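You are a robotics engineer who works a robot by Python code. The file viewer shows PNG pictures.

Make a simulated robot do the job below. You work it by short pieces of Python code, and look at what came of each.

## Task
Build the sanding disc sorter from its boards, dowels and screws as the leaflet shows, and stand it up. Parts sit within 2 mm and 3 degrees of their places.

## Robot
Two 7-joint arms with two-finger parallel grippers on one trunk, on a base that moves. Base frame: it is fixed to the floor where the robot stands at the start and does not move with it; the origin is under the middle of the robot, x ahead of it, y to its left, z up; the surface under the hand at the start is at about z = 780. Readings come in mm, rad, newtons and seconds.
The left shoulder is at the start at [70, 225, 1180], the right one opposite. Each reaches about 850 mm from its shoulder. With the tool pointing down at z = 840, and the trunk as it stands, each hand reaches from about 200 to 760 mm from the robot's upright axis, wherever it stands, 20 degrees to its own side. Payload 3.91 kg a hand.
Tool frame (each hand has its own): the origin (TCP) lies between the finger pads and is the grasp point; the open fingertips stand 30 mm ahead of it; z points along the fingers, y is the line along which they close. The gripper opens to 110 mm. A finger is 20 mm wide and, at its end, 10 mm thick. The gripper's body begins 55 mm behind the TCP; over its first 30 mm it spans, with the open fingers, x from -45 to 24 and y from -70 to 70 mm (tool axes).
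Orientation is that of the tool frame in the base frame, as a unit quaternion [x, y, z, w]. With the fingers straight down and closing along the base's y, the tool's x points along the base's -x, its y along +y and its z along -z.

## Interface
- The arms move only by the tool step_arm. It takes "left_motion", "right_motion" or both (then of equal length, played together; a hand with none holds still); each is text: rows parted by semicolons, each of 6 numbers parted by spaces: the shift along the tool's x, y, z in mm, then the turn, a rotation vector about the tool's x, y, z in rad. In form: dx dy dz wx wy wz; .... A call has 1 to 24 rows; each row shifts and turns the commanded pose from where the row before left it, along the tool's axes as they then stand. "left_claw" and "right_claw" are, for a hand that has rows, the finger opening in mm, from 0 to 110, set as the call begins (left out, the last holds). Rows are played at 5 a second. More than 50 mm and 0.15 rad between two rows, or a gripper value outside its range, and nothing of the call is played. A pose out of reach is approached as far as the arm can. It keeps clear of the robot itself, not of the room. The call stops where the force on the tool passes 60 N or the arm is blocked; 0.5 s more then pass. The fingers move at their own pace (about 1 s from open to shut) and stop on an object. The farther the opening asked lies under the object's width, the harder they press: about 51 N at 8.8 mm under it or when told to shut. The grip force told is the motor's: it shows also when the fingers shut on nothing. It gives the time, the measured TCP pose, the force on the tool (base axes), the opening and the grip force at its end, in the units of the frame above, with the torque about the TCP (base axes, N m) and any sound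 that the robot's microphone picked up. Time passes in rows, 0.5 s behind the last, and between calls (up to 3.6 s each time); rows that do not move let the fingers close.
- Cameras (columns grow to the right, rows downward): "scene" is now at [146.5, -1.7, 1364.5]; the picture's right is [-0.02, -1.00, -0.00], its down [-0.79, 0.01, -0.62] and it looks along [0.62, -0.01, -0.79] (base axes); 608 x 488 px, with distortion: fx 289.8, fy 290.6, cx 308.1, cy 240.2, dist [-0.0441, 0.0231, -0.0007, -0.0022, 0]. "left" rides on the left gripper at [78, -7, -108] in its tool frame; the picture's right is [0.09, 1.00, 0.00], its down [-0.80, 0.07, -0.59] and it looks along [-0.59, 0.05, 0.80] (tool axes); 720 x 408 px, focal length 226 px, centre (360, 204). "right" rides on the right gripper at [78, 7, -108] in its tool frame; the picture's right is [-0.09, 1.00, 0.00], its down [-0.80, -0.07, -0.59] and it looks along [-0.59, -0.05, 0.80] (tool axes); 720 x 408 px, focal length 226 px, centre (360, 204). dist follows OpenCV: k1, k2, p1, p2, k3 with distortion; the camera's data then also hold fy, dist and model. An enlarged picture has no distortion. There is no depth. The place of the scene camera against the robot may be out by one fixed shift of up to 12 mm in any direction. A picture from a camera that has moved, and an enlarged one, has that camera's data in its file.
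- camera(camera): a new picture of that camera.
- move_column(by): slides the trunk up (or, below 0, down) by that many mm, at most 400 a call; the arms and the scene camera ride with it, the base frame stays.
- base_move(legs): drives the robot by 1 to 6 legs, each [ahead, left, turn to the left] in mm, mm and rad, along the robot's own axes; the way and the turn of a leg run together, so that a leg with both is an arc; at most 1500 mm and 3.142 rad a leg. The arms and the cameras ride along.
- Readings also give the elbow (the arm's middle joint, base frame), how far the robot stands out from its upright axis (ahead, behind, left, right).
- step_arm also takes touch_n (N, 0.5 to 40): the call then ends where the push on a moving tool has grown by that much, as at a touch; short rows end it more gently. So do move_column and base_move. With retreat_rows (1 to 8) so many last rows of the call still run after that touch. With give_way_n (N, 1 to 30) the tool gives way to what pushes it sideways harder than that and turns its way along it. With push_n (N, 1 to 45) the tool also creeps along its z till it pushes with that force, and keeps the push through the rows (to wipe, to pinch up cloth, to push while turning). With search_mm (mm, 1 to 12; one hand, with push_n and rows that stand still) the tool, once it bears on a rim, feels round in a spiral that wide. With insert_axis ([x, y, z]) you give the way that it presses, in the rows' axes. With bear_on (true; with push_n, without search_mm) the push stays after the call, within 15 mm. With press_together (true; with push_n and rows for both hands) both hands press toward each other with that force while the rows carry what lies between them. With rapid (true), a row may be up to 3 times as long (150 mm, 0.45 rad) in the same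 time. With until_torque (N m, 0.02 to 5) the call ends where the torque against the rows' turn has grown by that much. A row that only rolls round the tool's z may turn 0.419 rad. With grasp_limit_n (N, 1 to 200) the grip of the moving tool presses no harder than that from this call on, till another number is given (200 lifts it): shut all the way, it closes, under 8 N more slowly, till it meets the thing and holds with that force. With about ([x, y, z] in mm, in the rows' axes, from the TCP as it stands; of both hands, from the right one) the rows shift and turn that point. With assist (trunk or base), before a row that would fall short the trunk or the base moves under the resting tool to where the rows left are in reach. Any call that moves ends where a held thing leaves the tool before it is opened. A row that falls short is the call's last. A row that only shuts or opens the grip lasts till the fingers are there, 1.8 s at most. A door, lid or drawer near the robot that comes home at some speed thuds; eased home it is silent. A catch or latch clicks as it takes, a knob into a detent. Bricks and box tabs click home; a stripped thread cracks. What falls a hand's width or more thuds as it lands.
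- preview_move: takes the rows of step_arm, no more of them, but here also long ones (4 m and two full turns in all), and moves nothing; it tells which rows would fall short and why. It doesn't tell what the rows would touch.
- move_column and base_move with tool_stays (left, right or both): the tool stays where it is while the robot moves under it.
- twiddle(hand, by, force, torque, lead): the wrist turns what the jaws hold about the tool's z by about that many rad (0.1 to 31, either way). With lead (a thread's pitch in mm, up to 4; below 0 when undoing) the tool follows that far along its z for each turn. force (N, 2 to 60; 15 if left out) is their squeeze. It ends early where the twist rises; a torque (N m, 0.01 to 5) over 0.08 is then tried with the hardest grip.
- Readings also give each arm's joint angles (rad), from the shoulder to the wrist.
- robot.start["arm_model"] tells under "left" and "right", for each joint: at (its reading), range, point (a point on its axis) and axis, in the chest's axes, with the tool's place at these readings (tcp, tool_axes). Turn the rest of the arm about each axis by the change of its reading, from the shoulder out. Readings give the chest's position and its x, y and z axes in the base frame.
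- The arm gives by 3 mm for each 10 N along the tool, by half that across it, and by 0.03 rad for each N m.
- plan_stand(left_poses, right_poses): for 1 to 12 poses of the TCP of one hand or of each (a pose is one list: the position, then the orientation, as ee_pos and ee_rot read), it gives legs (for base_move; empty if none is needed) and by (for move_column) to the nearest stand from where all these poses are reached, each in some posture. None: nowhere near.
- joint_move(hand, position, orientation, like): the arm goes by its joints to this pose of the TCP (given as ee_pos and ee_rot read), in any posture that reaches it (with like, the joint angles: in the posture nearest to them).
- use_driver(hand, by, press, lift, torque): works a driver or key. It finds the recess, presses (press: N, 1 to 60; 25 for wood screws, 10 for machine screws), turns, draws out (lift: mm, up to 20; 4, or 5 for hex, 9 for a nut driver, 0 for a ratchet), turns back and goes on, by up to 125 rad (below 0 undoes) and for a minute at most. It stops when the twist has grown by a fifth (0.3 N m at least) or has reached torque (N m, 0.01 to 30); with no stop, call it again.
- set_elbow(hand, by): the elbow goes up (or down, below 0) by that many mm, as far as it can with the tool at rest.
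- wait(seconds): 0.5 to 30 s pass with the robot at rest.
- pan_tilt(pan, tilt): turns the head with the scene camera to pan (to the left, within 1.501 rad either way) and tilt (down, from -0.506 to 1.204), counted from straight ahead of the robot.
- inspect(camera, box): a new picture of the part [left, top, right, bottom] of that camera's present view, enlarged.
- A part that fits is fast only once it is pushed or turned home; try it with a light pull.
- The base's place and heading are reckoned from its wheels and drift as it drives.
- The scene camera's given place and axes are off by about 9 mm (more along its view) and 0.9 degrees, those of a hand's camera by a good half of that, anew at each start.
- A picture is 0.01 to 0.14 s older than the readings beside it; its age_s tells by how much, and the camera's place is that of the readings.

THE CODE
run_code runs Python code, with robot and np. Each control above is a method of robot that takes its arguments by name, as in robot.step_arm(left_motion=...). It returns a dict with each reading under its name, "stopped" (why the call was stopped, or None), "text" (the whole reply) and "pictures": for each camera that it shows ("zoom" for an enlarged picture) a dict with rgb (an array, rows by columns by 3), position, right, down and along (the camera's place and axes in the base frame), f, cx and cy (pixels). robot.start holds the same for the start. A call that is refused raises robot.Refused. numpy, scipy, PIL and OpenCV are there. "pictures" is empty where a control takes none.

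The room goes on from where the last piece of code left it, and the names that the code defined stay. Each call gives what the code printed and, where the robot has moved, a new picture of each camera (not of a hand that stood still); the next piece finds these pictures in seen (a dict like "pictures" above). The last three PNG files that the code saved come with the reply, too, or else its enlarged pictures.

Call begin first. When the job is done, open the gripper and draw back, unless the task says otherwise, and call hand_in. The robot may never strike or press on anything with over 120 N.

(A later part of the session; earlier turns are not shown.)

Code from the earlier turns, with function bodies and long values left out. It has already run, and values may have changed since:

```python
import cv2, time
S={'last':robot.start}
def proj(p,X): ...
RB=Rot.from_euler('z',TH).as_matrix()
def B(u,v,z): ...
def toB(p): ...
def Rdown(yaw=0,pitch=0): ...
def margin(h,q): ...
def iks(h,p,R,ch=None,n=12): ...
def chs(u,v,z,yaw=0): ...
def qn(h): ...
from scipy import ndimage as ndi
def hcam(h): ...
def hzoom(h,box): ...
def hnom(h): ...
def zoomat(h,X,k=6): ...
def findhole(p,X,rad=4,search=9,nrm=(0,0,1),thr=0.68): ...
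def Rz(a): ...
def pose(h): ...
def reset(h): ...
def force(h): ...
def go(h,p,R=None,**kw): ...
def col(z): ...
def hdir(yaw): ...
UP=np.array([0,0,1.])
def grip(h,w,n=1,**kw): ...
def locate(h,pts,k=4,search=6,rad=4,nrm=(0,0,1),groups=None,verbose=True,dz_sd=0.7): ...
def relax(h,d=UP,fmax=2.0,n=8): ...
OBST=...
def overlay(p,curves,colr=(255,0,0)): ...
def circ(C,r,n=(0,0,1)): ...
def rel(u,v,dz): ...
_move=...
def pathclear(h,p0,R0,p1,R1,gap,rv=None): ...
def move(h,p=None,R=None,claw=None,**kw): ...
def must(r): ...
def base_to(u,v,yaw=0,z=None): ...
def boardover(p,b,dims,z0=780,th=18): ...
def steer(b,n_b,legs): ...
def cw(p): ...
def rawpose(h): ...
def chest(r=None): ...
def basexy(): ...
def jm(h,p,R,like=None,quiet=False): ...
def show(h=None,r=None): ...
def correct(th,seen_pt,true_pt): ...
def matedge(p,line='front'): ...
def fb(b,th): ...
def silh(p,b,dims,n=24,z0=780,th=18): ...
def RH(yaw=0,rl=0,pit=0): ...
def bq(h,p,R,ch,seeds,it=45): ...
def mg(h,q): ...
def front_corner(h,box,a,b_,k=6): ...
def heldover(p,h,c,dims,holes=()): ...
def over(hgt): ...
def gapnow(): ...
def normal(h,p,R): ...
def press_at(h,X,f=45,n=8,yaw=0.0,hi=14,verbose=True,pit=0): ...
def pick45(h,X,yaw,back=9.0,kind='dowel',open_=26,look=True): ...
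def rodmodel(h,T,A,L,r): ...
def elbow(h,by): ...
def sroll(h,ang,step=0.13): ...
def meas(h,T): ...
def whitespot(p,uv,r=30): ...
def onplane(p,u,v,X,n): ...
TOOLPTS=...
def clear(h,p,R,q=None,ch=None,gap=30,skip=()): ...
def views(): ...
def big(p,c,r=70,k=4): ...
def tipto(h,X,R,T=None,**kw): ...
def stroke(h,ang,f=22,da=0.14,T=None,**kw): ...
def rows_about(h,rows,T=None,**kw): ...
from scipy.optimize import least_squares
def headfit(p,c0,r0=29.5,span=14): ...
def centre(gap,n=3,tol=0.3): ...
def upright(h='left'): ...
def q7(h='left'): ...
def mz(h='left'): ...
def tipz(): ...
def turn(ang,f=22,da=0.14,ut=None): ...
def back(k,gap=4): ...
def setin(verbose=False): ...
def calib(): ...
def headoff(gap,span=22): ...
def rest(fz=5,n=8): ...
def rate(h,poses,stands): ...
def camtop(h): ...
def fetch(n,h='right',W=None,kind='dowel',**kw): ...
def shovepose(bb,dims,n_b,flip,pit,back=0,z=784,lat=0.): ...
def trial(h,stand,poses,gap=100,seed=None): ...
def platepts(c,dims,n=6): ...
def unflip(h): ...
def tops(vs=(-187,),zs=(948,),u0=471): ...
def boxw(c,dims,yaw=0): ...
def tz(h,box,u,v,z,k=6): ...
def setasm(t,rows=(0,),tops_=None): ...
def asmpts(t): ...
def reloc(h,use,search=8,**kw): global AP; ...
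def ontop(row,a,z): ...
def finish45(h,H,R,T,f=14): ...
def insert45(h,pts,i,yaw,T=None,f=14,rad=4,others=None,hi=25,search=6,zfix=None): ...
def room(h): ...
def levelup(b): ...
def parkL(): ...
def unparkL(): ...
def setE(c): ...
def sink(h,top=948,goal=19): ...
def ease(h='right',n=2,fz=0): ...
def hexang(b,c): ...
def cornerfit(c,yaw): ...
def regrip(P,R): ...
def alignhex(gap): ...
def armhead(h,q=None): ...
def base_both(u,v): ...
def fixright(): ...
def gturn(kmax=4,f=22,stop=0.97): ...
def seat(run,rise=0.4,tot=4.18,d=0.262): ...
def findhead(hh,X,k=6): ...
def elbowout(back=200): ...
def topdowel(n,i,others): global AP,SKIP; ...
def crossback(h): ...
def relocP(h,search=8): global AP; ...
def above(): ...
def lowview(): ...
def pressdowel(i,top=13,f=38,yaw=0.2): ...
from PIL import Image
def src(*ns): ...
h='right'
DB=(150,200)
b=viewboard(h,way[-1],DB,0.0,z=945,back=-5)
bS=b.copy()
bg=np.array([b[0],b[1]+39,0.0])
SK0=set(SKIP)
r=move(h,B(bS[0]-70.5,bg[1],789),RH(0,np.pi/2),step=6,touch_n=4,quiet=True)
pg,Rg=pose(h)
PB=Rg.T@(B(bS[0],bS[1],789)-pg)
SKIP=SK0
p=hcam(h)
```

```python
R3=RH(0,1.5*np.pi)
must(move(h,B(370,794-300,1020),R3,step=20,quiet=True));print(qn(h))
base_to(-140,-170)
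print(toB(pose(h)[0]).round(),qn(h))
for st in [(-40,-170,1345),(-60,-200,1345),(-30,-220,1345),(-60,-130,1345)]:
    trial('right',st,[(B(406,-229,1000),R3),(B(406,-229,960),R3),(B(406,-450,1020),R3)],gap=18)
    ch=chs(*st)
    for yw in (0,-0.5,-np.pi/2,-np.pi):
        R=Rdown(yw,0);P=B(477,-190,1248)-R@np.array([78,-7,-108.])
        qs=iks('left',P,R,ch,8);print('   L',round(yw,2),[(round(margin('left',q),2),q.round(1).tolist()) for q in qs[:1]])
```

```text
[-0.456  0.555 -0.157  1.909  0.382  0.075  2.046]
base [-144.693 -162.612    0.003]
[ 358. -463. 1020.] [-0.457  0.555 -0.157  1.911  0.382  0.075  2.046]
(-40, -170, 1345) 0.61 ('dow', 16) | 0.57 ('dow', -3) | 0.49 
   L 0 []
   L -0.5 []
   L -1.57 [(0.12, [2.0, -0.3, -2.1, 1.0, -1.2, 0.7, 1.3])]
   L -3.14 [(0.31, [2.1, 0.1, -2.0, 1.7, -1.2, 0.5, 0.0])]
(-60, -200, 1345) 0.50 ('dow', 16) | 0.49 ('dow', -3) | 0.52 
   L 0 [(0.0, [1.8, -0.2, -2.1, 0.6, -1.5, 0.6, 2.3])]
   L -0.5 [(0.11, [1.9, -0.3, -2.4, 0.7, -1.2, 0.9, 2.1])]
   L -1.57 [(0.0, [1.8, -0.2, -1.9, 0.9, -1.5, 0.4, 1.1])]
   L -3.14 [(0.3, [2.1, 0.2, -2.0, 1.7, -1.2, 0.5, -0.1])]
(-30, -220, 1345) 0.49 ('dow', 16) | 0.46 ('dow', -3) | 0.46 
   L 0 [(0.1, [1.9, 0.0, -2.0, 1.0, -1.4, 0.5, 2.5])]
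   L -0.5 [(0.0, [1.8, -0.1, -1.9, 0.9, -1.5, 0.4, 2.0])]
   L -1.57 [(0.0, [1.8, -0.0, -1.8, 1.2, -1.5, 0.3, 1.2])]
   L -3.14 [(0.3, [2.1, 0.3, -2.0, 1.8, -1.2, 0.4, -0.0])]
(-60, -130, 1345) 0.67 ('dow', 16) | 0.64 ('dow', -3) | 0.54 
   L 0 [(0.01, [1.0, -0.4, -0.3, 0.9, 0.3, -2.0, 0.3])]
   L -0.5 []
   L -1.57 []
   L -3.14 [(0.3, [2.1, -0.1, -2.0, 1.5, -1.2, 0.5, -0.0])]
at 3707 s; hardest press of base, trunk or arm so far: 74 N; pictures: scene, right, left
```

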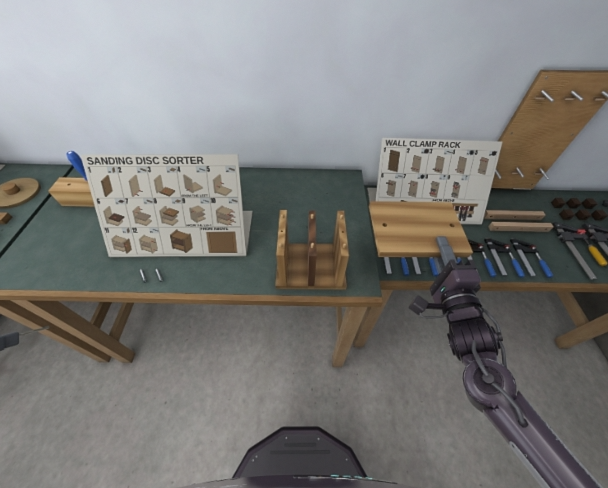

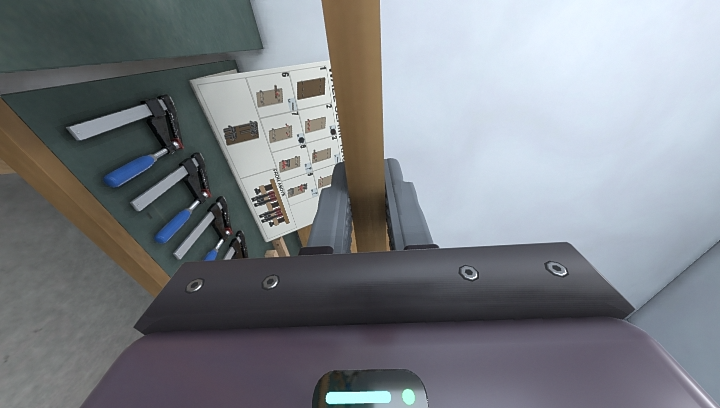

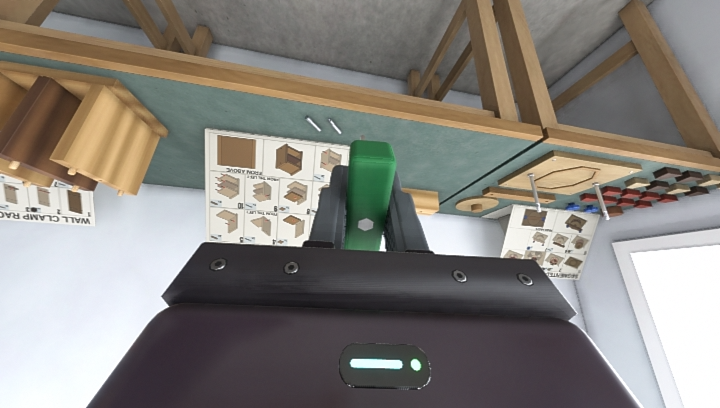

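```python
base_to(-50,-170,z=1365)
print(toB(pose(h)[0]).round())
must(move(h,B(406,-470,1010),R3,step=20,quiet=True))
unparkL()
must(move('left',B(450,-90,1150),Rdown(-1.5,0.1),quiet=True));print(qn('left'))
RLv=Rdown(-np.pi+0.02,-0.15);PLv=B(477,-190,1265)-RLv@np.array([78,-7,-108.])
must(move('left',B(440,-140,1150),Rdown(-2.3,0.0),quiet=True));print(qn('left'))
must(go('left',PLv,RLv));print(qn('left'),armhead('left'))
Q,obs,ims=locate('left',np.array([B(477,-112,948),B(477,-268,948)]),search=10,rad=2.5,k=6)
print(None if Q is None else (Q@RB).round(2))
```

```text
base [ -48.143 -168.079    0.005]
[ 456. -473. 1040.]
left [ 1.611  1.934 -1.888  2.461 -0.799 -0.134  1.367]
left out [ 1.749  0.981 -1.791  1.983 -1.016  0.007  1.679]
[ 1.95   0.461 -1.93   1.679 -1.244  0.342  1.297]
[ 2.03   0.216 -2.012  1.606 -1.22   0.431  0.639]
left p [ 416.  -198.2 1147.6] z [ 0.148  0.001 -0.989] y [ 0.019 -1.     0.002] F [ 0.4  0.5 -1. ] M [-0.01 -0.01 -0.01] gap 21.2 50.8
[ 2.136  0.056 -2.066  1.707 -1.051  0.347  0.087] (np.float64(259.6920267176369), array([[  19.45 ,   55.356, 1366.394],
       [ 278.17 ,   54.988, 1519.554],
       [ 347.335, -196.225, 1402.395],
       [ 383.239, -197.926, 1336.504],
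       [ 412.228, -197.872, 1148.724]]))
  holes [0, 1] shift [-1.61  2.34 -0.22] yaw -0.0063 rms 0.18 r [2.41, 2.41]
[[ 475.88 -109.66  947.78]
 [ 474.9  -265.66  947.78]]
at 3723 s; hardest press of base, trunk or arm so far: 74 N; pictures: scene, right, left, 4303_zoom.png, 4304_zoom.png
```

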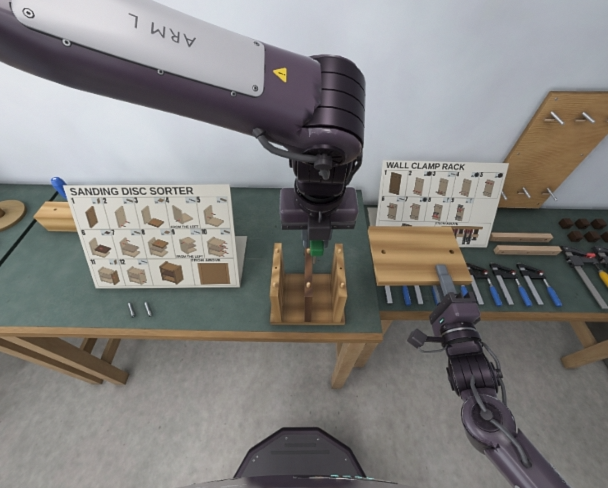

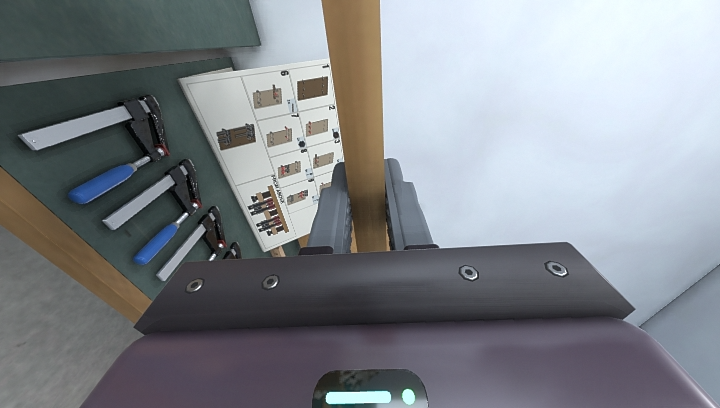

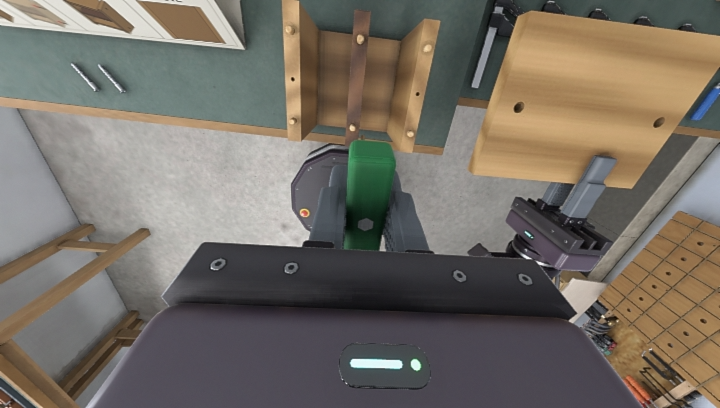

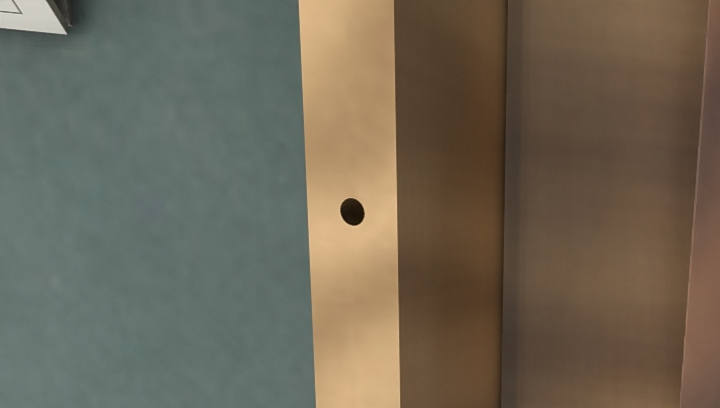

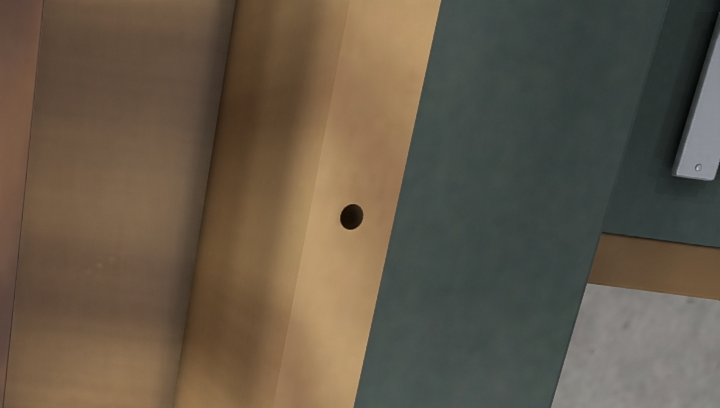

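```python
PH=Q.copy();Qb=Q@RB;cW=Qb.mean(0);yW=-np.arctan2(Qb[0,0]-Qb[1,0],Qb[0,1]-Qb[1,1]);print(cW,yW)
for i,o in obs.items(): print(i,toB(o[1]['X']).round(2))
AP=asmpts([cW[0],cW[1]+78,947.8,yW]);AP[:,2]-=0.2
setasm([cW[0],cW[1]+78],rows=(0,1,2))
tiles=[]
for i in range(8,14):
    X=AP[i]+UP*10.5;p=zoomat('left',X,6)
    im=overlay(p,[circ(AP[i]+UP*9.5,4)]);c=proj(p,X)[0].astype(int)
    def crop(a):
        a=cv2.copyMakeBorder(a,60,60,60,60,cv2.BORDER_CONSTANT);return cv2.resize(a[c[1]+15:c[1]+105,c[0]+15:c[0]+105],(300,300),interpolation=cv2.INTER_CUBIC)
    tiles.append(np.vstack([crop(p['rgb']),crop(im)]))
Image.fromarray(np.hstack(tiles)).save('a.png')
```

```text
[ 475.387 -187.659  947.781] -0.006295912390022521
0 [ 475.89 -109.76  948.  ]
1 [ 474.9  -265.55  948.  ]
at 3723 s; hardest press of base, trunk or arm so far: 74 N; pictures: a.png
```

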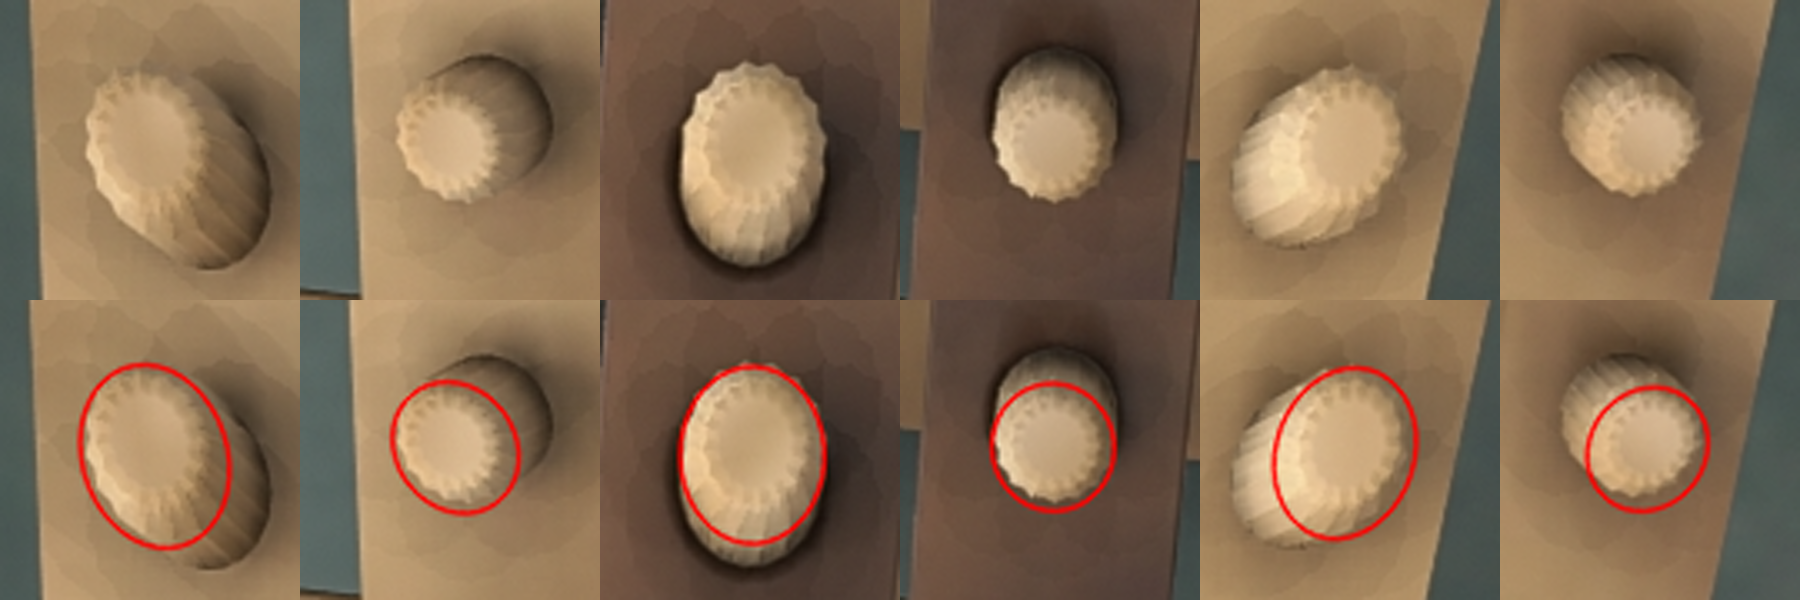

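```python
SKIP={'green','dow'}
RT=RH(yW,1.5*np.pi)
def tcpfor(z,R=None):
    R=RT if R is None else R
    P=B(cW[0],cW[1],z)-R@PB;P[2]=z;return P
must(move(h,tcpfor(1002),RT,step=20,quiet=True));room(h)
must(go(h,tcpfor(973),RT,step=6,touch_n=3))
def measB(verbose=True):
    t,R=pose(h);C=t+R@PB;X=[C+R@np.array([s*78,9,0]) for s in (1,-1)];out=[];ims=[]
    for x in X:
        p=zoomat('left',x,6);d=findhole(p,x,rad=5.5,search=7,thr=0.8);ims.append(p['rgb'] if d is None else overlay(p,[circ(d['X'],d['r'])]))
        out.append(d)
    S['mb']=np.hstack(ims)
    if any(d is None for d in out): print('not found',[d is None for d in out]);return None
    P=np.array([toB(d['X']) for d in out]);c=P.mean(0);yw=-np.arctan2(P[0,0]-P[1,0],P[0,1]-P[1,1])
    if verbose: print('  B off',(c-cW)[:2].round(2),'yaw off %.4f'%(yw-yW),'span %.2f'%np.linalg.norm((P[0]-P[1])[:2]),'z',P[:,2].round(1),'r',[round(d['r'],2) for d in out],'res',[round(d['res'],2) for d in out])
    return (c-cW)[:2],yw-yW
m=measB();Image.fromarray(S['mb']).save('a.png')
```

```text
room {'brd1': 44, 'brd2': 35, 'brd3': 35} [-0.398  0.049 -0.642  1.759  0.635  0.251  1.51 ] [-104. -393. 1084.]
right p [ 404.5 -224.5  973.8] z [ 1.    -0.005 -0.002] y [0.002 0.    1.   ] F [ 0.1 -0.2 -3.1] M [-0.16  0.25  0.01] gap 17.7 50.7
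not found [True, False]
at 3728 s; hardest press of base, trunk or arm so far: 74 N; pictures: scene, right, a.png
```

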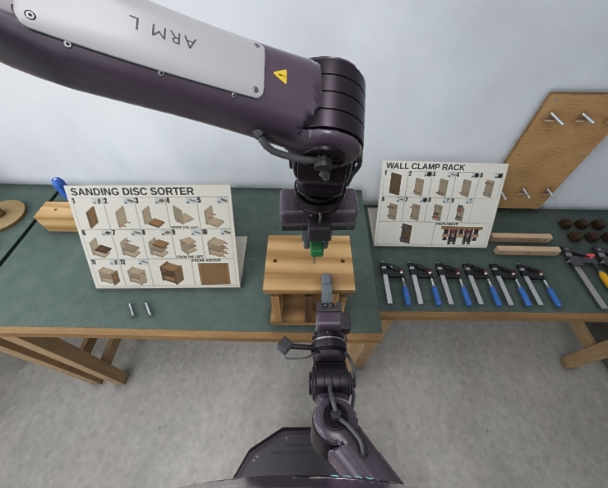

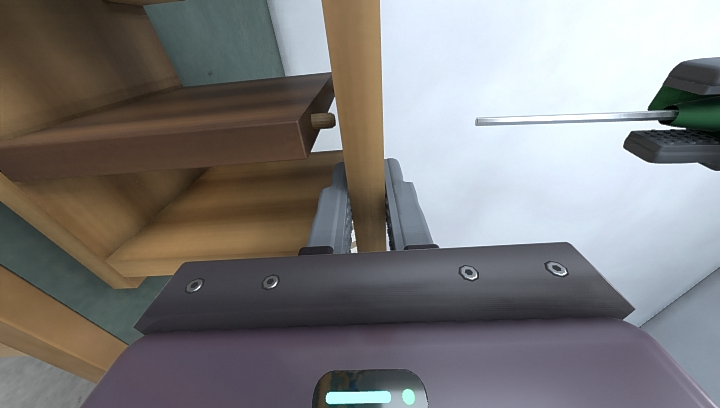

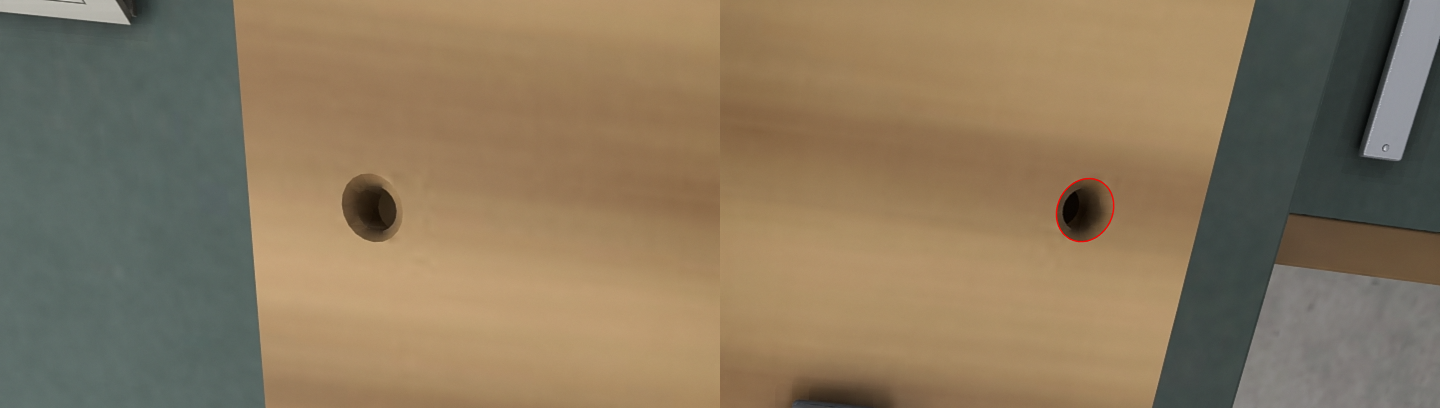

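```python
def rimfit(p,X,r0=5.4,search=5):
    g=cv2.GaussianBlur(p['rgb'].astype('float32')[...,:2].mean(2),(0,0),0.7);th=np.linspace(0,2*np.pi,60,endpoint=False);E=np.c_[np.cos(th),np.sin(th),0*th]
    def sm(P):
        uv=proj(p,P.reshape(-1,3));return ndi.map_coordinates(g,[uv[:,1]-0.5,uv[:,0]-0.5],order=1,mode='nearest').reshape(P.shape[:-1])
    gs=np.arange(-search,search+.01,0.3);D=np.array([(x,y,0) for x in gs for y in gs])
    sc=np.sqrt(np.clip(sm(X+D[:,None]+E*(r0+0.35))-sm(X+D[:,None]+E*(r0-0.35)),0,25)).mean(1);C=X+D[sc.argmax()]
    for W in (0.8,0.5):
        ts=np.linspace(r0-W,r0+W,21);pr=sm(C+E[:,None]*ts[None,:,None]);gr=np.clip(np.diff(pr,axis=1),0,None)**3;ok=(pr[:,-1]-pr[:,0])>5
        rr=(gr*(ts[1:]+ts[:-1])/2).sum(1)/(gr.sum(1)+1e-9);P=(C+E*rr[:,None])[ok]
        s=least_squares(lambda x:np.linalg.norm(P[:,:2]-x[:2],axis=1)-x[2],np.r_[C[:2],r0],loss='cauchy',f_scale=0.06);C=np.r_[s.x[:2],X[2]];r0=s.x[2]
    return dict(X=C,r=r0,res=np.median(np.abs(s.fun)),n=int(ok.sum()))
def measB(verbose=True):
    t,R=rawpose(h);C=t+R@PB;X=[C+R@np.array([s*78,9,0]) for s in (1,-1)];out=[];ims=[]
    for x in X:
        p=zoomat('left',x,6);d=rimfit(p,x);ims.append(overlay(p,[circ(d['X'],d['r'])]));out.append(d)
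    S['mb']=np.hstack(ims)
    P=np.array([toB(d['X']) for d in out]);c=P.mean(0);yw=-np.arctan2(P[0,0]-P[1,0],P[0,1]-P[1,1])
    if verbose: print('  B off',(c-cW)[:2].round(2),'yaw off %.4f'%(yw-yW),'span %.2f'%np.linalg.norm((P[0]-P[1])[:2]),'z',P[:,2].round(1),'r',[round(float(d['r']),2) for d in out],'res',[(round(float(d['res']),2),d['n']) for d in out])
    return (c-cW)[:2],yw-yW
print('left cam',toB(hnom('left')['position']).round(2),toB(rawpose('left')[0]).round(2),toB(pose('left')[0]).round(2))
m=measB();Image.fromarray(S['mb']).save('a.png')
```

```text
left cam [ 478.57 -187.16 1264.38] [ 414.74 -196.75 1146.9 ] [ 416.11 -198.22 1146.88]
  B off [-0.67 -1.21] yaw off 0.0013 span 155.69 z [982.7 982.7] r [5.41, 5.41] res [(0.02, 60), (0.02, 60)]
at 3728 s; hardest press of base, trunk or arm so far: 74 N; pictures: a.png
```

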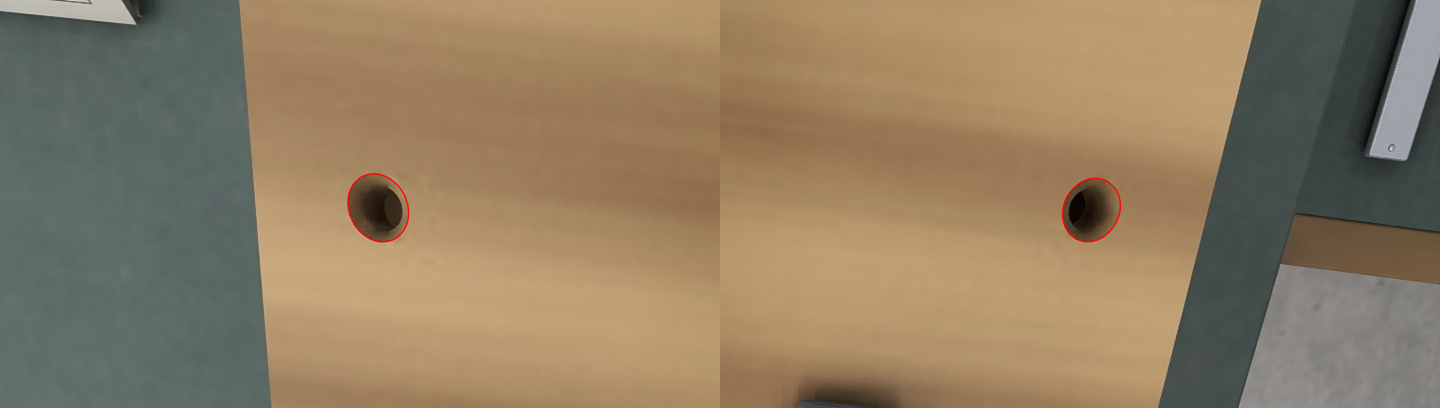

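```python
print(type(ims),type(ims[0]) if isinstance(ims,list) else [type(v) for v in ims.values()])
p_old=obs[0][0];p_new=zoomat('left',B(477,-112,948),6)
a=cv2.cvtColor(p_old['rgb'][0:70,0:130],cv2.COLOR_RGB2GRAY).astype('float32');b_=cv2.cvtColor(p_new['rgb'][0:70,0:130],cv2.COLOR_RGB2GRAY).astype('float32')
print('shift px',cv2.phaseCorrelate(a,b_))
def fixB(m,dz=0,**kw):
    t,R=pose(h);C=t+R@PB;R2=Rz(-m[1])@R;C2=C-RB@np.r_[m[0],0]+UP*dz
    return _move(h,C2-R2@PB,R2,contact=True,quiet=True,tail=2,n=3,**kw)
fixB(m,dz=-2.5,touch_n=3);show(h);m=measB()
if np.linalg.norm(m[0])>0.25 or abs(m[1])>0.002: fixB(m);show(h);m=measB()
z=hzoom(h,[270,80,390,148]);Image.fromarray(z['rgb']).save('a.png')
```

```text
<class 'list'> <class 'dict'>
shift px ((0.17778484929364424, 0.06395861839656192), 0.5552286375697257)
right p [ 404.6 -224.6  970.9] z [ 1.    -0.005 -0.002] y [0.002 0.    1.   ] F [-1.4  0.2 -3.7] M [-0.1   0.22  0.  ] gap 17.7 50.6
  B off [-0.35 -0.26] yaw off 0.0013 span 156.13 z [979.8 979.8] r [5.43, 5.43] res [(0.02, 60), (0.02, 60)]
right p [ 404.5 -224.7  970.8] z [ 1.    -0.005 -0.002] y [0.002 0.    1.   ] F [-0.3  0.  -3.6] M [-0.12  0.29  0.04] gap 17.7 51.1
  B off [-0.45 -0.28] yaw off 0.0013 span 156.14 z [979.7 979.7] r [5.43, 5.42] res [(0.02, 60), (0.02, 60)]
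at 3730 s; hardest press of base, trunk or arm so far: 74 N; pictures: scene, a.png
```

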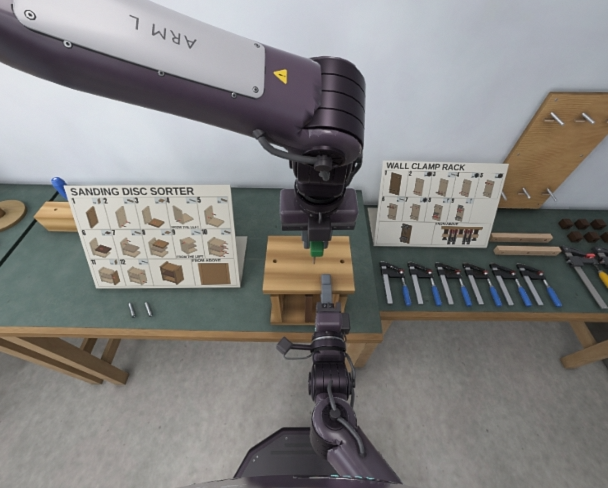

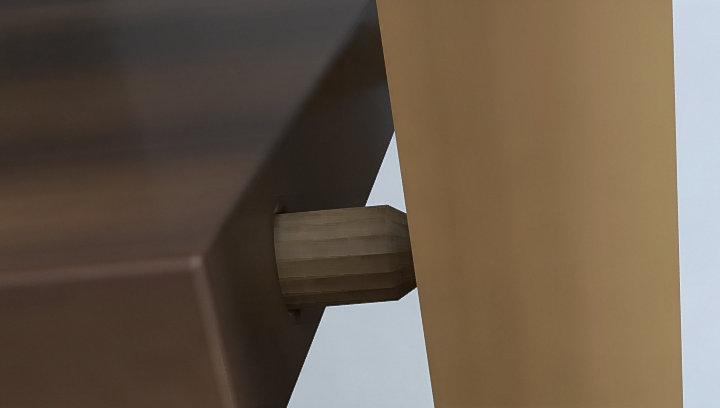

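```python
SKIP={'green','dow','brd1','brd2','brd3'}
_move(h,pose(h)[0]-UP*2,contact=True,quiet=True,tail=2,n=2);show(h);m=measB()
for k in range(7):
    _move(h,pose(h)[0]-UP*1.2,contact=True,quiet=True,tail=2,n=2);show(h)
    if force(h)[2]>5: break
m=measB()
z=hzoom(h,[270,80,390,148]);Image.fromarray(z['rgb']).save('a.png')
```

```text
right p [ 406.  -223.3  968.7] z [ 1.    -0.005 -0.002] y [0.002 0.    1.   ] F [ 0.4 -0.  -4.4] M [-0.13  0.29 -0.02] gap 17.7 51.0
  B off [-0.16  0.3 ] yaw off 0.0012 span 156.26 z [977.6 977.6] r [5.44, 5.43] res [(0.02, 60), (0.02, 60)]
right p [ 405.7 -225.   968.5] z [ 1.    -0.003 -0.002] y [0.002 0.002 1.   ] F [-0.3 -0.2 -3.7] M [-0.14  0.29  0.  ] gap 17.7 51.2
right p [ 405.5 -224.8  965.8] z [ 1.    -0.005 -0.002] y [0.002 0.    1.   ] F [-0.7 -0.3 -3. ] M [-0.14  0.27  0.01] gap 17.7 51.5
right p [ 405.7 -224.8  965.6] z [ 1.    -0.005 -0.002] y [0.002 0.    1.   ] F [-0.4  0.3 -3.2] M [-0.12  0.25 -0.03] gap 17.7 51.1
right p [ 405.6 -224.7  965.2] z [ 1.    -0.009  0.002] y [-0.002 -0.     1.   ] F [ 1.5 -1.6 -1.9] M [-0.08  0.2  -0.27] gap 17.7 51.1
right p [ 405.9 -225.2  964.7] z [ 1.    -0.01   0.005] y [-0.005 -0.003  1.   ] F [ 1.6 -2.5  0.7] M [-0.    0.22 -0.18] gap 17.7 51.4
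right p [ 405.7 -225.1  964.2] z [ 1.    -0.012  0.007] y [-0.007 -0.004  1.   ] F [ 1.5 -2.7  2.8] M [0.11 0.18 0.35] gap 17.7 50.8
right p [ 405.9 -224.8  963.2] z [ 1.    -0.013  0.009] y [-0.01  -0.005  1.   ] F [ 1.5 -2.6  6. ] M [ 0.06  0.32 -0.09] gap 17.7 50.9
  B off [ 0.6  -0.96] yaw off -0.0050 span 155.99 z [973.5 972.7] r [5.43, 5.41] res [(0.02, 60), (0.02, 60)]
at 3737 s; hardest press of base, trunk or arm so far: 74 N; pictures: scene, right, a.png
```

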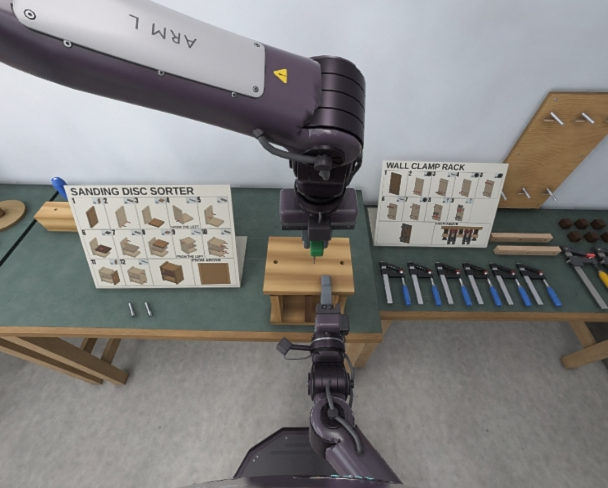

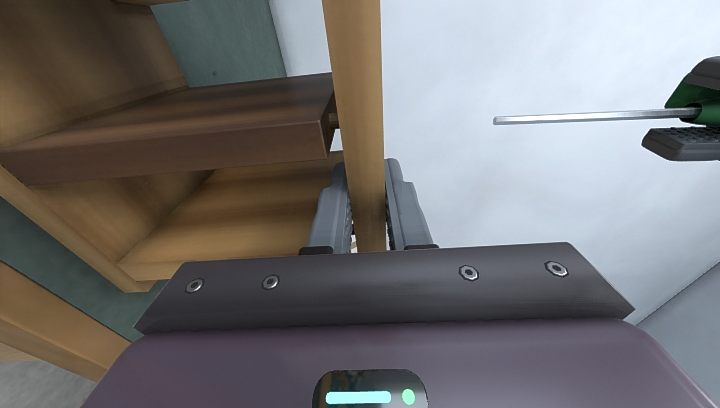

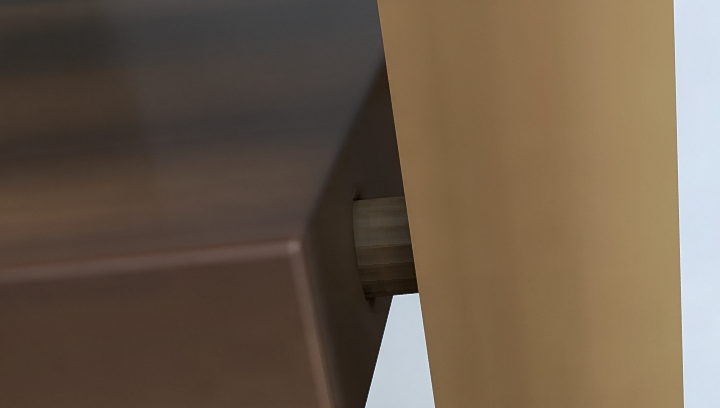

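```python
for k in range(3):
    _move(h,pose(h)[0]-UP*1.5,contact=True,quiet=True,tail=2,n=2);show(h)
m=measB()
reset(h);relax(h,fmax=1.0);show(h)
grip(h,40,n=3);reset(h);show(h)
TOOLPTS['right']=np.zeros((0,3))
pB=pose(h)
must(_move(h,pose(h)[0]-hdir(yW)*60,RT,step=15,touch_n=5,quiet=True))
must(go(h,B(330,cW[1]-78,944.5),RT,quiet=True));show(h)
p=hcam(h);Image.fromarray(np.rot90(p['rgb'],1)).resize((816,1440)).save('a.png')
```

```text
right p [ 405.9 -224.8  962.9] z [ 1.    -0.013  0.009] y [-0.009 -0.007  1.   ] F [ 0.7 -1.   6.9] M [ 0.14  0.07 -0.52] gap 17.7 51.3
right p [ 405.4 -224.3  962.3] z [ 1.    -0.012  0.012] y [-0.012 -0.006  1.   ] F [ 0.5 -3.3  9.7] M [0.15 0.39 0.51] gap 17.7 50.6
right p [ 405.4 -224.3  962. ] z [ 1.    -0.013  0.015] y [-0.015 -0.008  1.   ] F [-0.5 -2.7 13.8] M [ 0.05  0.31 -0.02] gap 17.7 50.9
  B off [ 0.88 -0.91] yaw off -0.0051 span 156.03 z [973.  971.8] r [5.43, 5.41] res [(0.02, 60), (0.02, 60)]
right p [ 405.4 -224.3  962.1] z [ 1.    -0.011  0.009] y [-0.009 -0.007  1.   ] F [-0.3 -2.3 -0.5] M [ 0.16 -0.11 -0.08] gap 17.7 51.7
right p [ 405.1 -223.7  962.1] z [ 1.    -0.012 -0.001] y [0.001 0.001 1.   ] F [ 0.4 -1.7  0. ] M [ 0.01 -0.01  0.03] gap 39.5 0.1
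right p [ 328.6 -265.7  943.5] z [ 1.    -0.008  0.001] y [-0.001 -0.001  1.   ] F [-0.3  0.1  0.2] M [-0.02 -0.01  0.01] gap 39.5 0.0
at 3747 s; hardest press of base, trunk or arm so far: 74 N; pictures: scene, right, a.png
```

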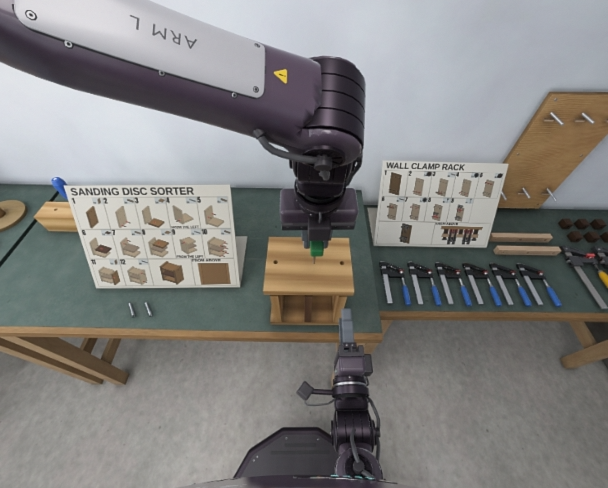

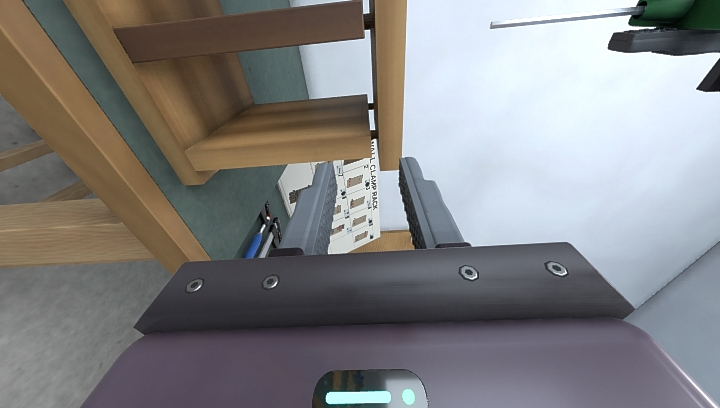

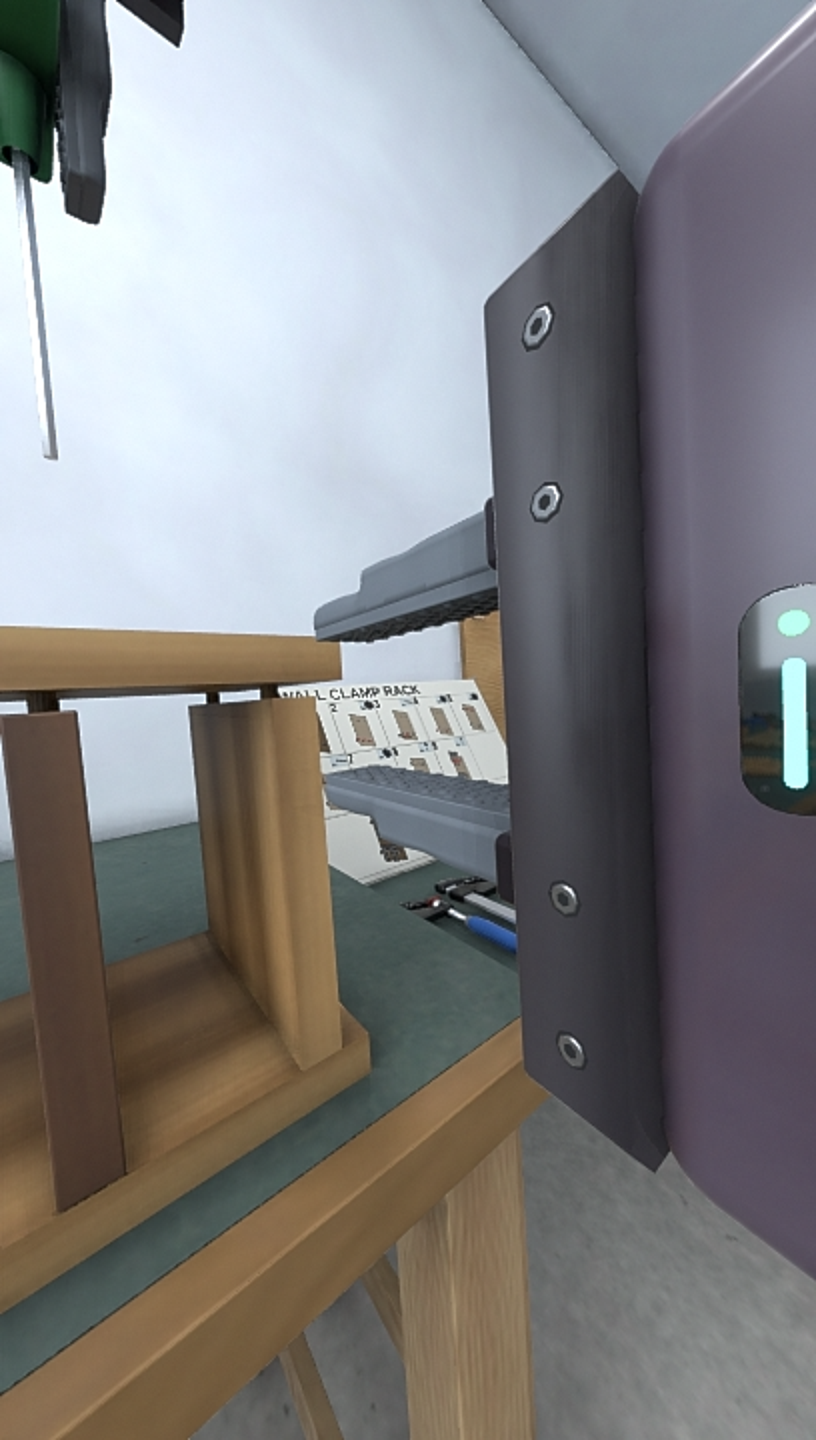

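```python
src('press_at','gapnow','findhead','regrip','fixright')
HS=[B(cW[0],cW[1],972)+RB@Rz(yW)@np.array([0,s*78,0.]) for s in (1,-1)]
print([toB(rimfit(zoomat('left',x,6),x)['X']).round(2) for x in HS])
for k in [k for k in OBST if k.startswith(('brd','asm','dow'))]: del OBST[k]
OBST['asm']=((cW[0]-75,cW[1]-100,780),(cW[0]+75,cW[1]+100,972));SKIP={'green'}
must(move('left',B(440,-140,1150),Rdown(-2.3,0.0),quiet=True))
must(move('left',B(450,-60,1150),Rdown(-1.5,0.1),quiet=True))
must(move('left',rel(470,190,-230),Rdown(-0.9,0.45),quiet=True))
parkL()
```

```text
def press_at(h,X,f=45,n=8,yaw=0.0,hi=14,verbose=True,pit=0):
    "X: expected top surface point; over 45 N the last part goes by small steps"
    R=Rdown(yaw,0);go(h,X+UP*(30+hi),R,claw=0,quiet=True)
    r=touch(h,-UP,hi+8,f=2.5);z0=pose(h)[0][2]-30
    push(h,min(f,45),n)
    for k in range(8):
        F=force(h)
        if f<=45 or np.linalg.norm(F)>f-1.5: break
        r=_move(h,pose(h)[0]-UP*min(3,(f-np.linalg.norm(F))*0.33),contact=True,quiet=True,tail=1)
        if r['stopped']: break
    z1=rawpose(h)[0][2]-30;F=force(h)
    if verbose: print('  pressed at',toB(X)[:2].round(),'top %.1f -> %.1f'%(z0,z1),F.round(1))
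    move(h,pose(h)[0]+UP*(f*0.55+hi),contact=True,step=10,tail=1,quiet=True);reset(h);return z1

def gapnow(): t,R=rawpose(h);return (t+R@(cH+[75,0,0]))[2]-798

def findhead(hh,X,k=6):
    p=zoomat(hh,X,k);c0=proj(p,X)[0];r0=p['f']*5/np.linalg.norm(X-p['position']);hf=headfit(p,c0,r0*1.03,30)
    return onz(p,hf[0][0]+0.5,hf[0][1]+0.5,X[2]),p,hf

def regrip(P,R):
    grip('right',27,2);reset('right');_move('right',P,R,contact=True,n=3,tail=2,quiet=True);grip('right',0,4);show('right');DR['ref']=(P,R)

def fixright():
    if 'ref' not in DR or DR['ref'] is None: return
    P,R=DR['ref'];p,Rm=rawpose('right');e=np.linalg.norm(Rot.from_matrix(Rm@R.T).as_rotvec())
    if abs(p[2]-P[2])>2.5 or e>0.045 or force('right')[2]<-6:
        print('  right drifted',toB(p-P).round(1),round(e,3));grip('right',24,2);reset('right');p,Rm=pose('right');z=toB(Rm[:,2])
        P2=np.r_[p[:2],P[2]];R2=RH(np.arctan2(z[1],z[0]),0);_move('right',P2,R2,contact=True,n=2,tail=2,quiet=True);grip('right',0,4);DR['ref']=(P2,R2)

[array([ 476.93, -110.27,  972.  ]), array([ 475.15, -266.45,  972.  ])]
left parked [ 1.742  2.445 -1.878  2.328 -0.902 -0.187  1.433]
at 3758 s; hardest press of base, trunk or arm so far: 74 N; pictures: scene, left, 4359_zoom.png, 4360_zoom.png
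```

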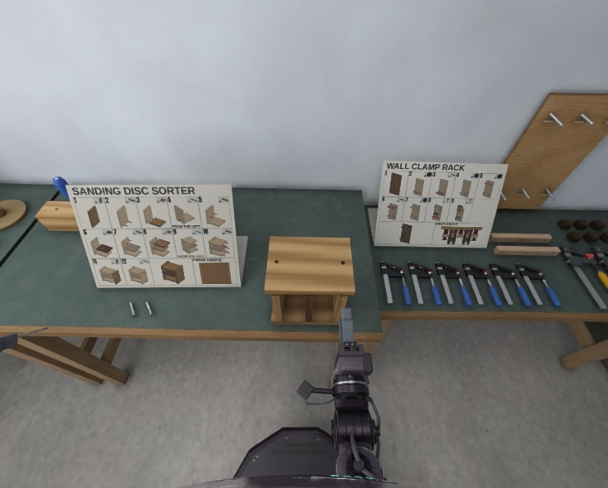

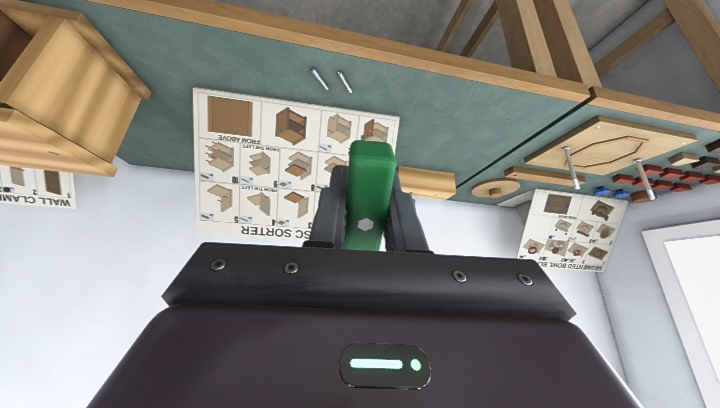

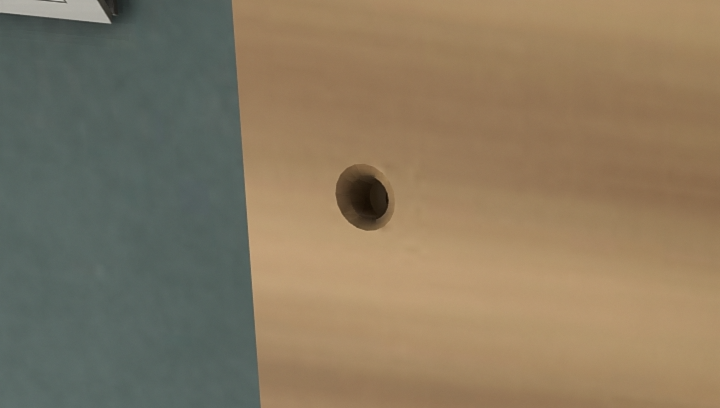

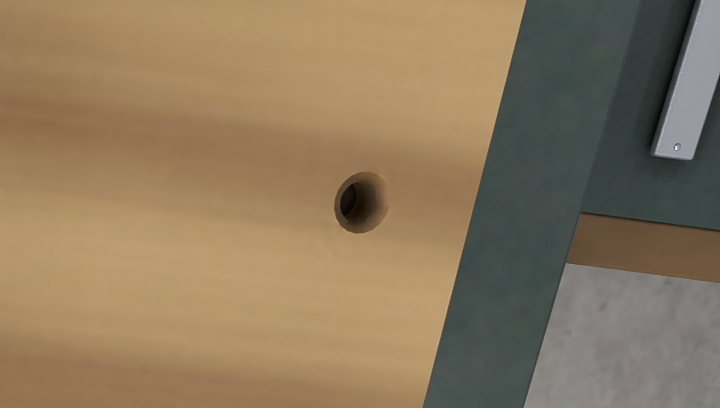

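```python
cW=np.array([476.0,-188.4,948.]);yW=-0.0114
base_to(-300,-110)
must(move(h,rel(480,-200,-330),RT,quiet=True))
jm('right',rel(500,-200,-270),Rdown(0.4,0.6),like=[0.8,0.9,-1.1,2.0,-0.7,-0.5,1.5],quiet=True);print(qn('right'))
base_to(-30,-110,z=1360)
def onB(a,b_,z): return B(cW[0],cW[1],z)+RB@Rz(yW)@np.array([a,b_,0.])
must(go(h,onB(0,0,1050),Rdown(0.3,0),claw=0));room(h)
z=press_at(h,onB(0,0,972),f=56,yaw=0.3)
```

```text
base [-295.794 -109.42    -0.002]
[ 0.974  1.145 -1.056  2.098 -1.072 -0.459  1.866]
base [ -30.602 -111.17    -0.002]
right p [ 477.1 -188.3 1049.4] z [ 0.004 -0.001 -1.   ] y [-0.291  0.957 -0.002] F [-0.3 -0.2  0.1] M [ 0.   -0.01  0.02] gap 0.0 39.4
  room {} [ 1.56   0.4   -1.684  1.492 -1.449 -0.005  2.37 ] [ 301. -440. 1348.]
  pressed at [ 476. -188.] top 971.9 -> 969.7 [-5.2 -6.8 54. ]
at 3783 s; hardest press of base, trunk or arm so far: 74 N; pictures: scene, right, left
```

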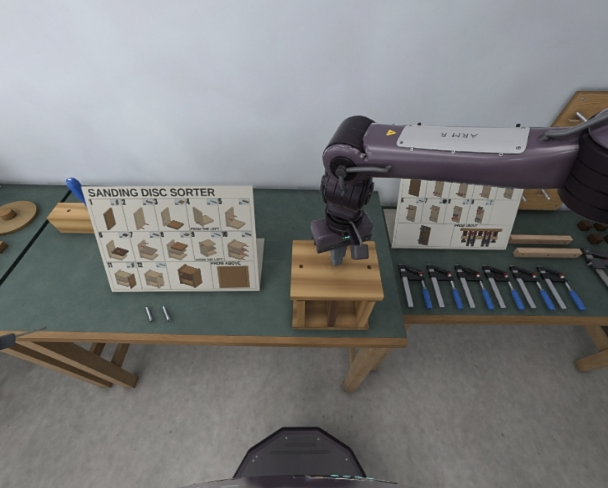

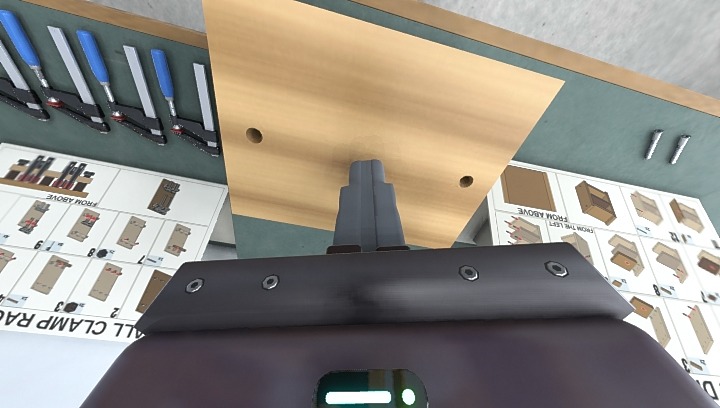

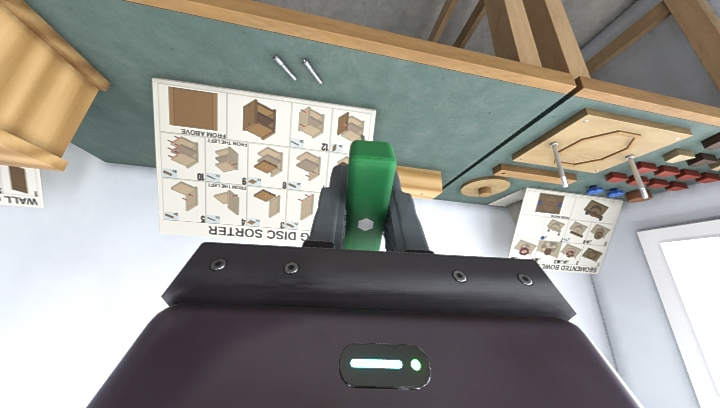

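```python
OBST['asm']=((cW[0]-75,cW[1]-100,780),(cW[0]+75,cW[1]+100,966))
ZB={}
for a,b_ in [(48,76),(-48,-76),(-48,76),(48,-76),(48,0),(-48,0)]:
    ZB[(a,b_)]=press_at(h,onB(a,b_,969),f=56,yaw=0.3,hi=12)
room(h)
```

```text
pressed at [ 525. -113.] top 971.3 -> 967.7 [-1.5 -2.5 55.1]
  pressed at [ 427. -264.] top 971.0 -> 967.2 [-4.4 -9.4 54.3]
  pressed at [ 429. -112.] top 967.7 -> 967.3 [-2.8 -5.7 54.6]
  pressed at [ 523. -265.] top 969.3 -> 968.4 [-4.3 -5.  55.6]
  pressed at [ 524. -189.] top 967.6 -> 967.2 [-3.5 -7.  54.2]
  pressed at [ 428. -188.] top 967.4 -> 967.8 [-3.4 -7.4 56. ]
  room {} [ 1.59   0.438 -1.855  1.689 -1.292 -0.017  2.517] [ 296. -453. 1359.]
at 3847 s; hardest press of base, trunk or arm so far: 74 N; pictures: scene, right
```

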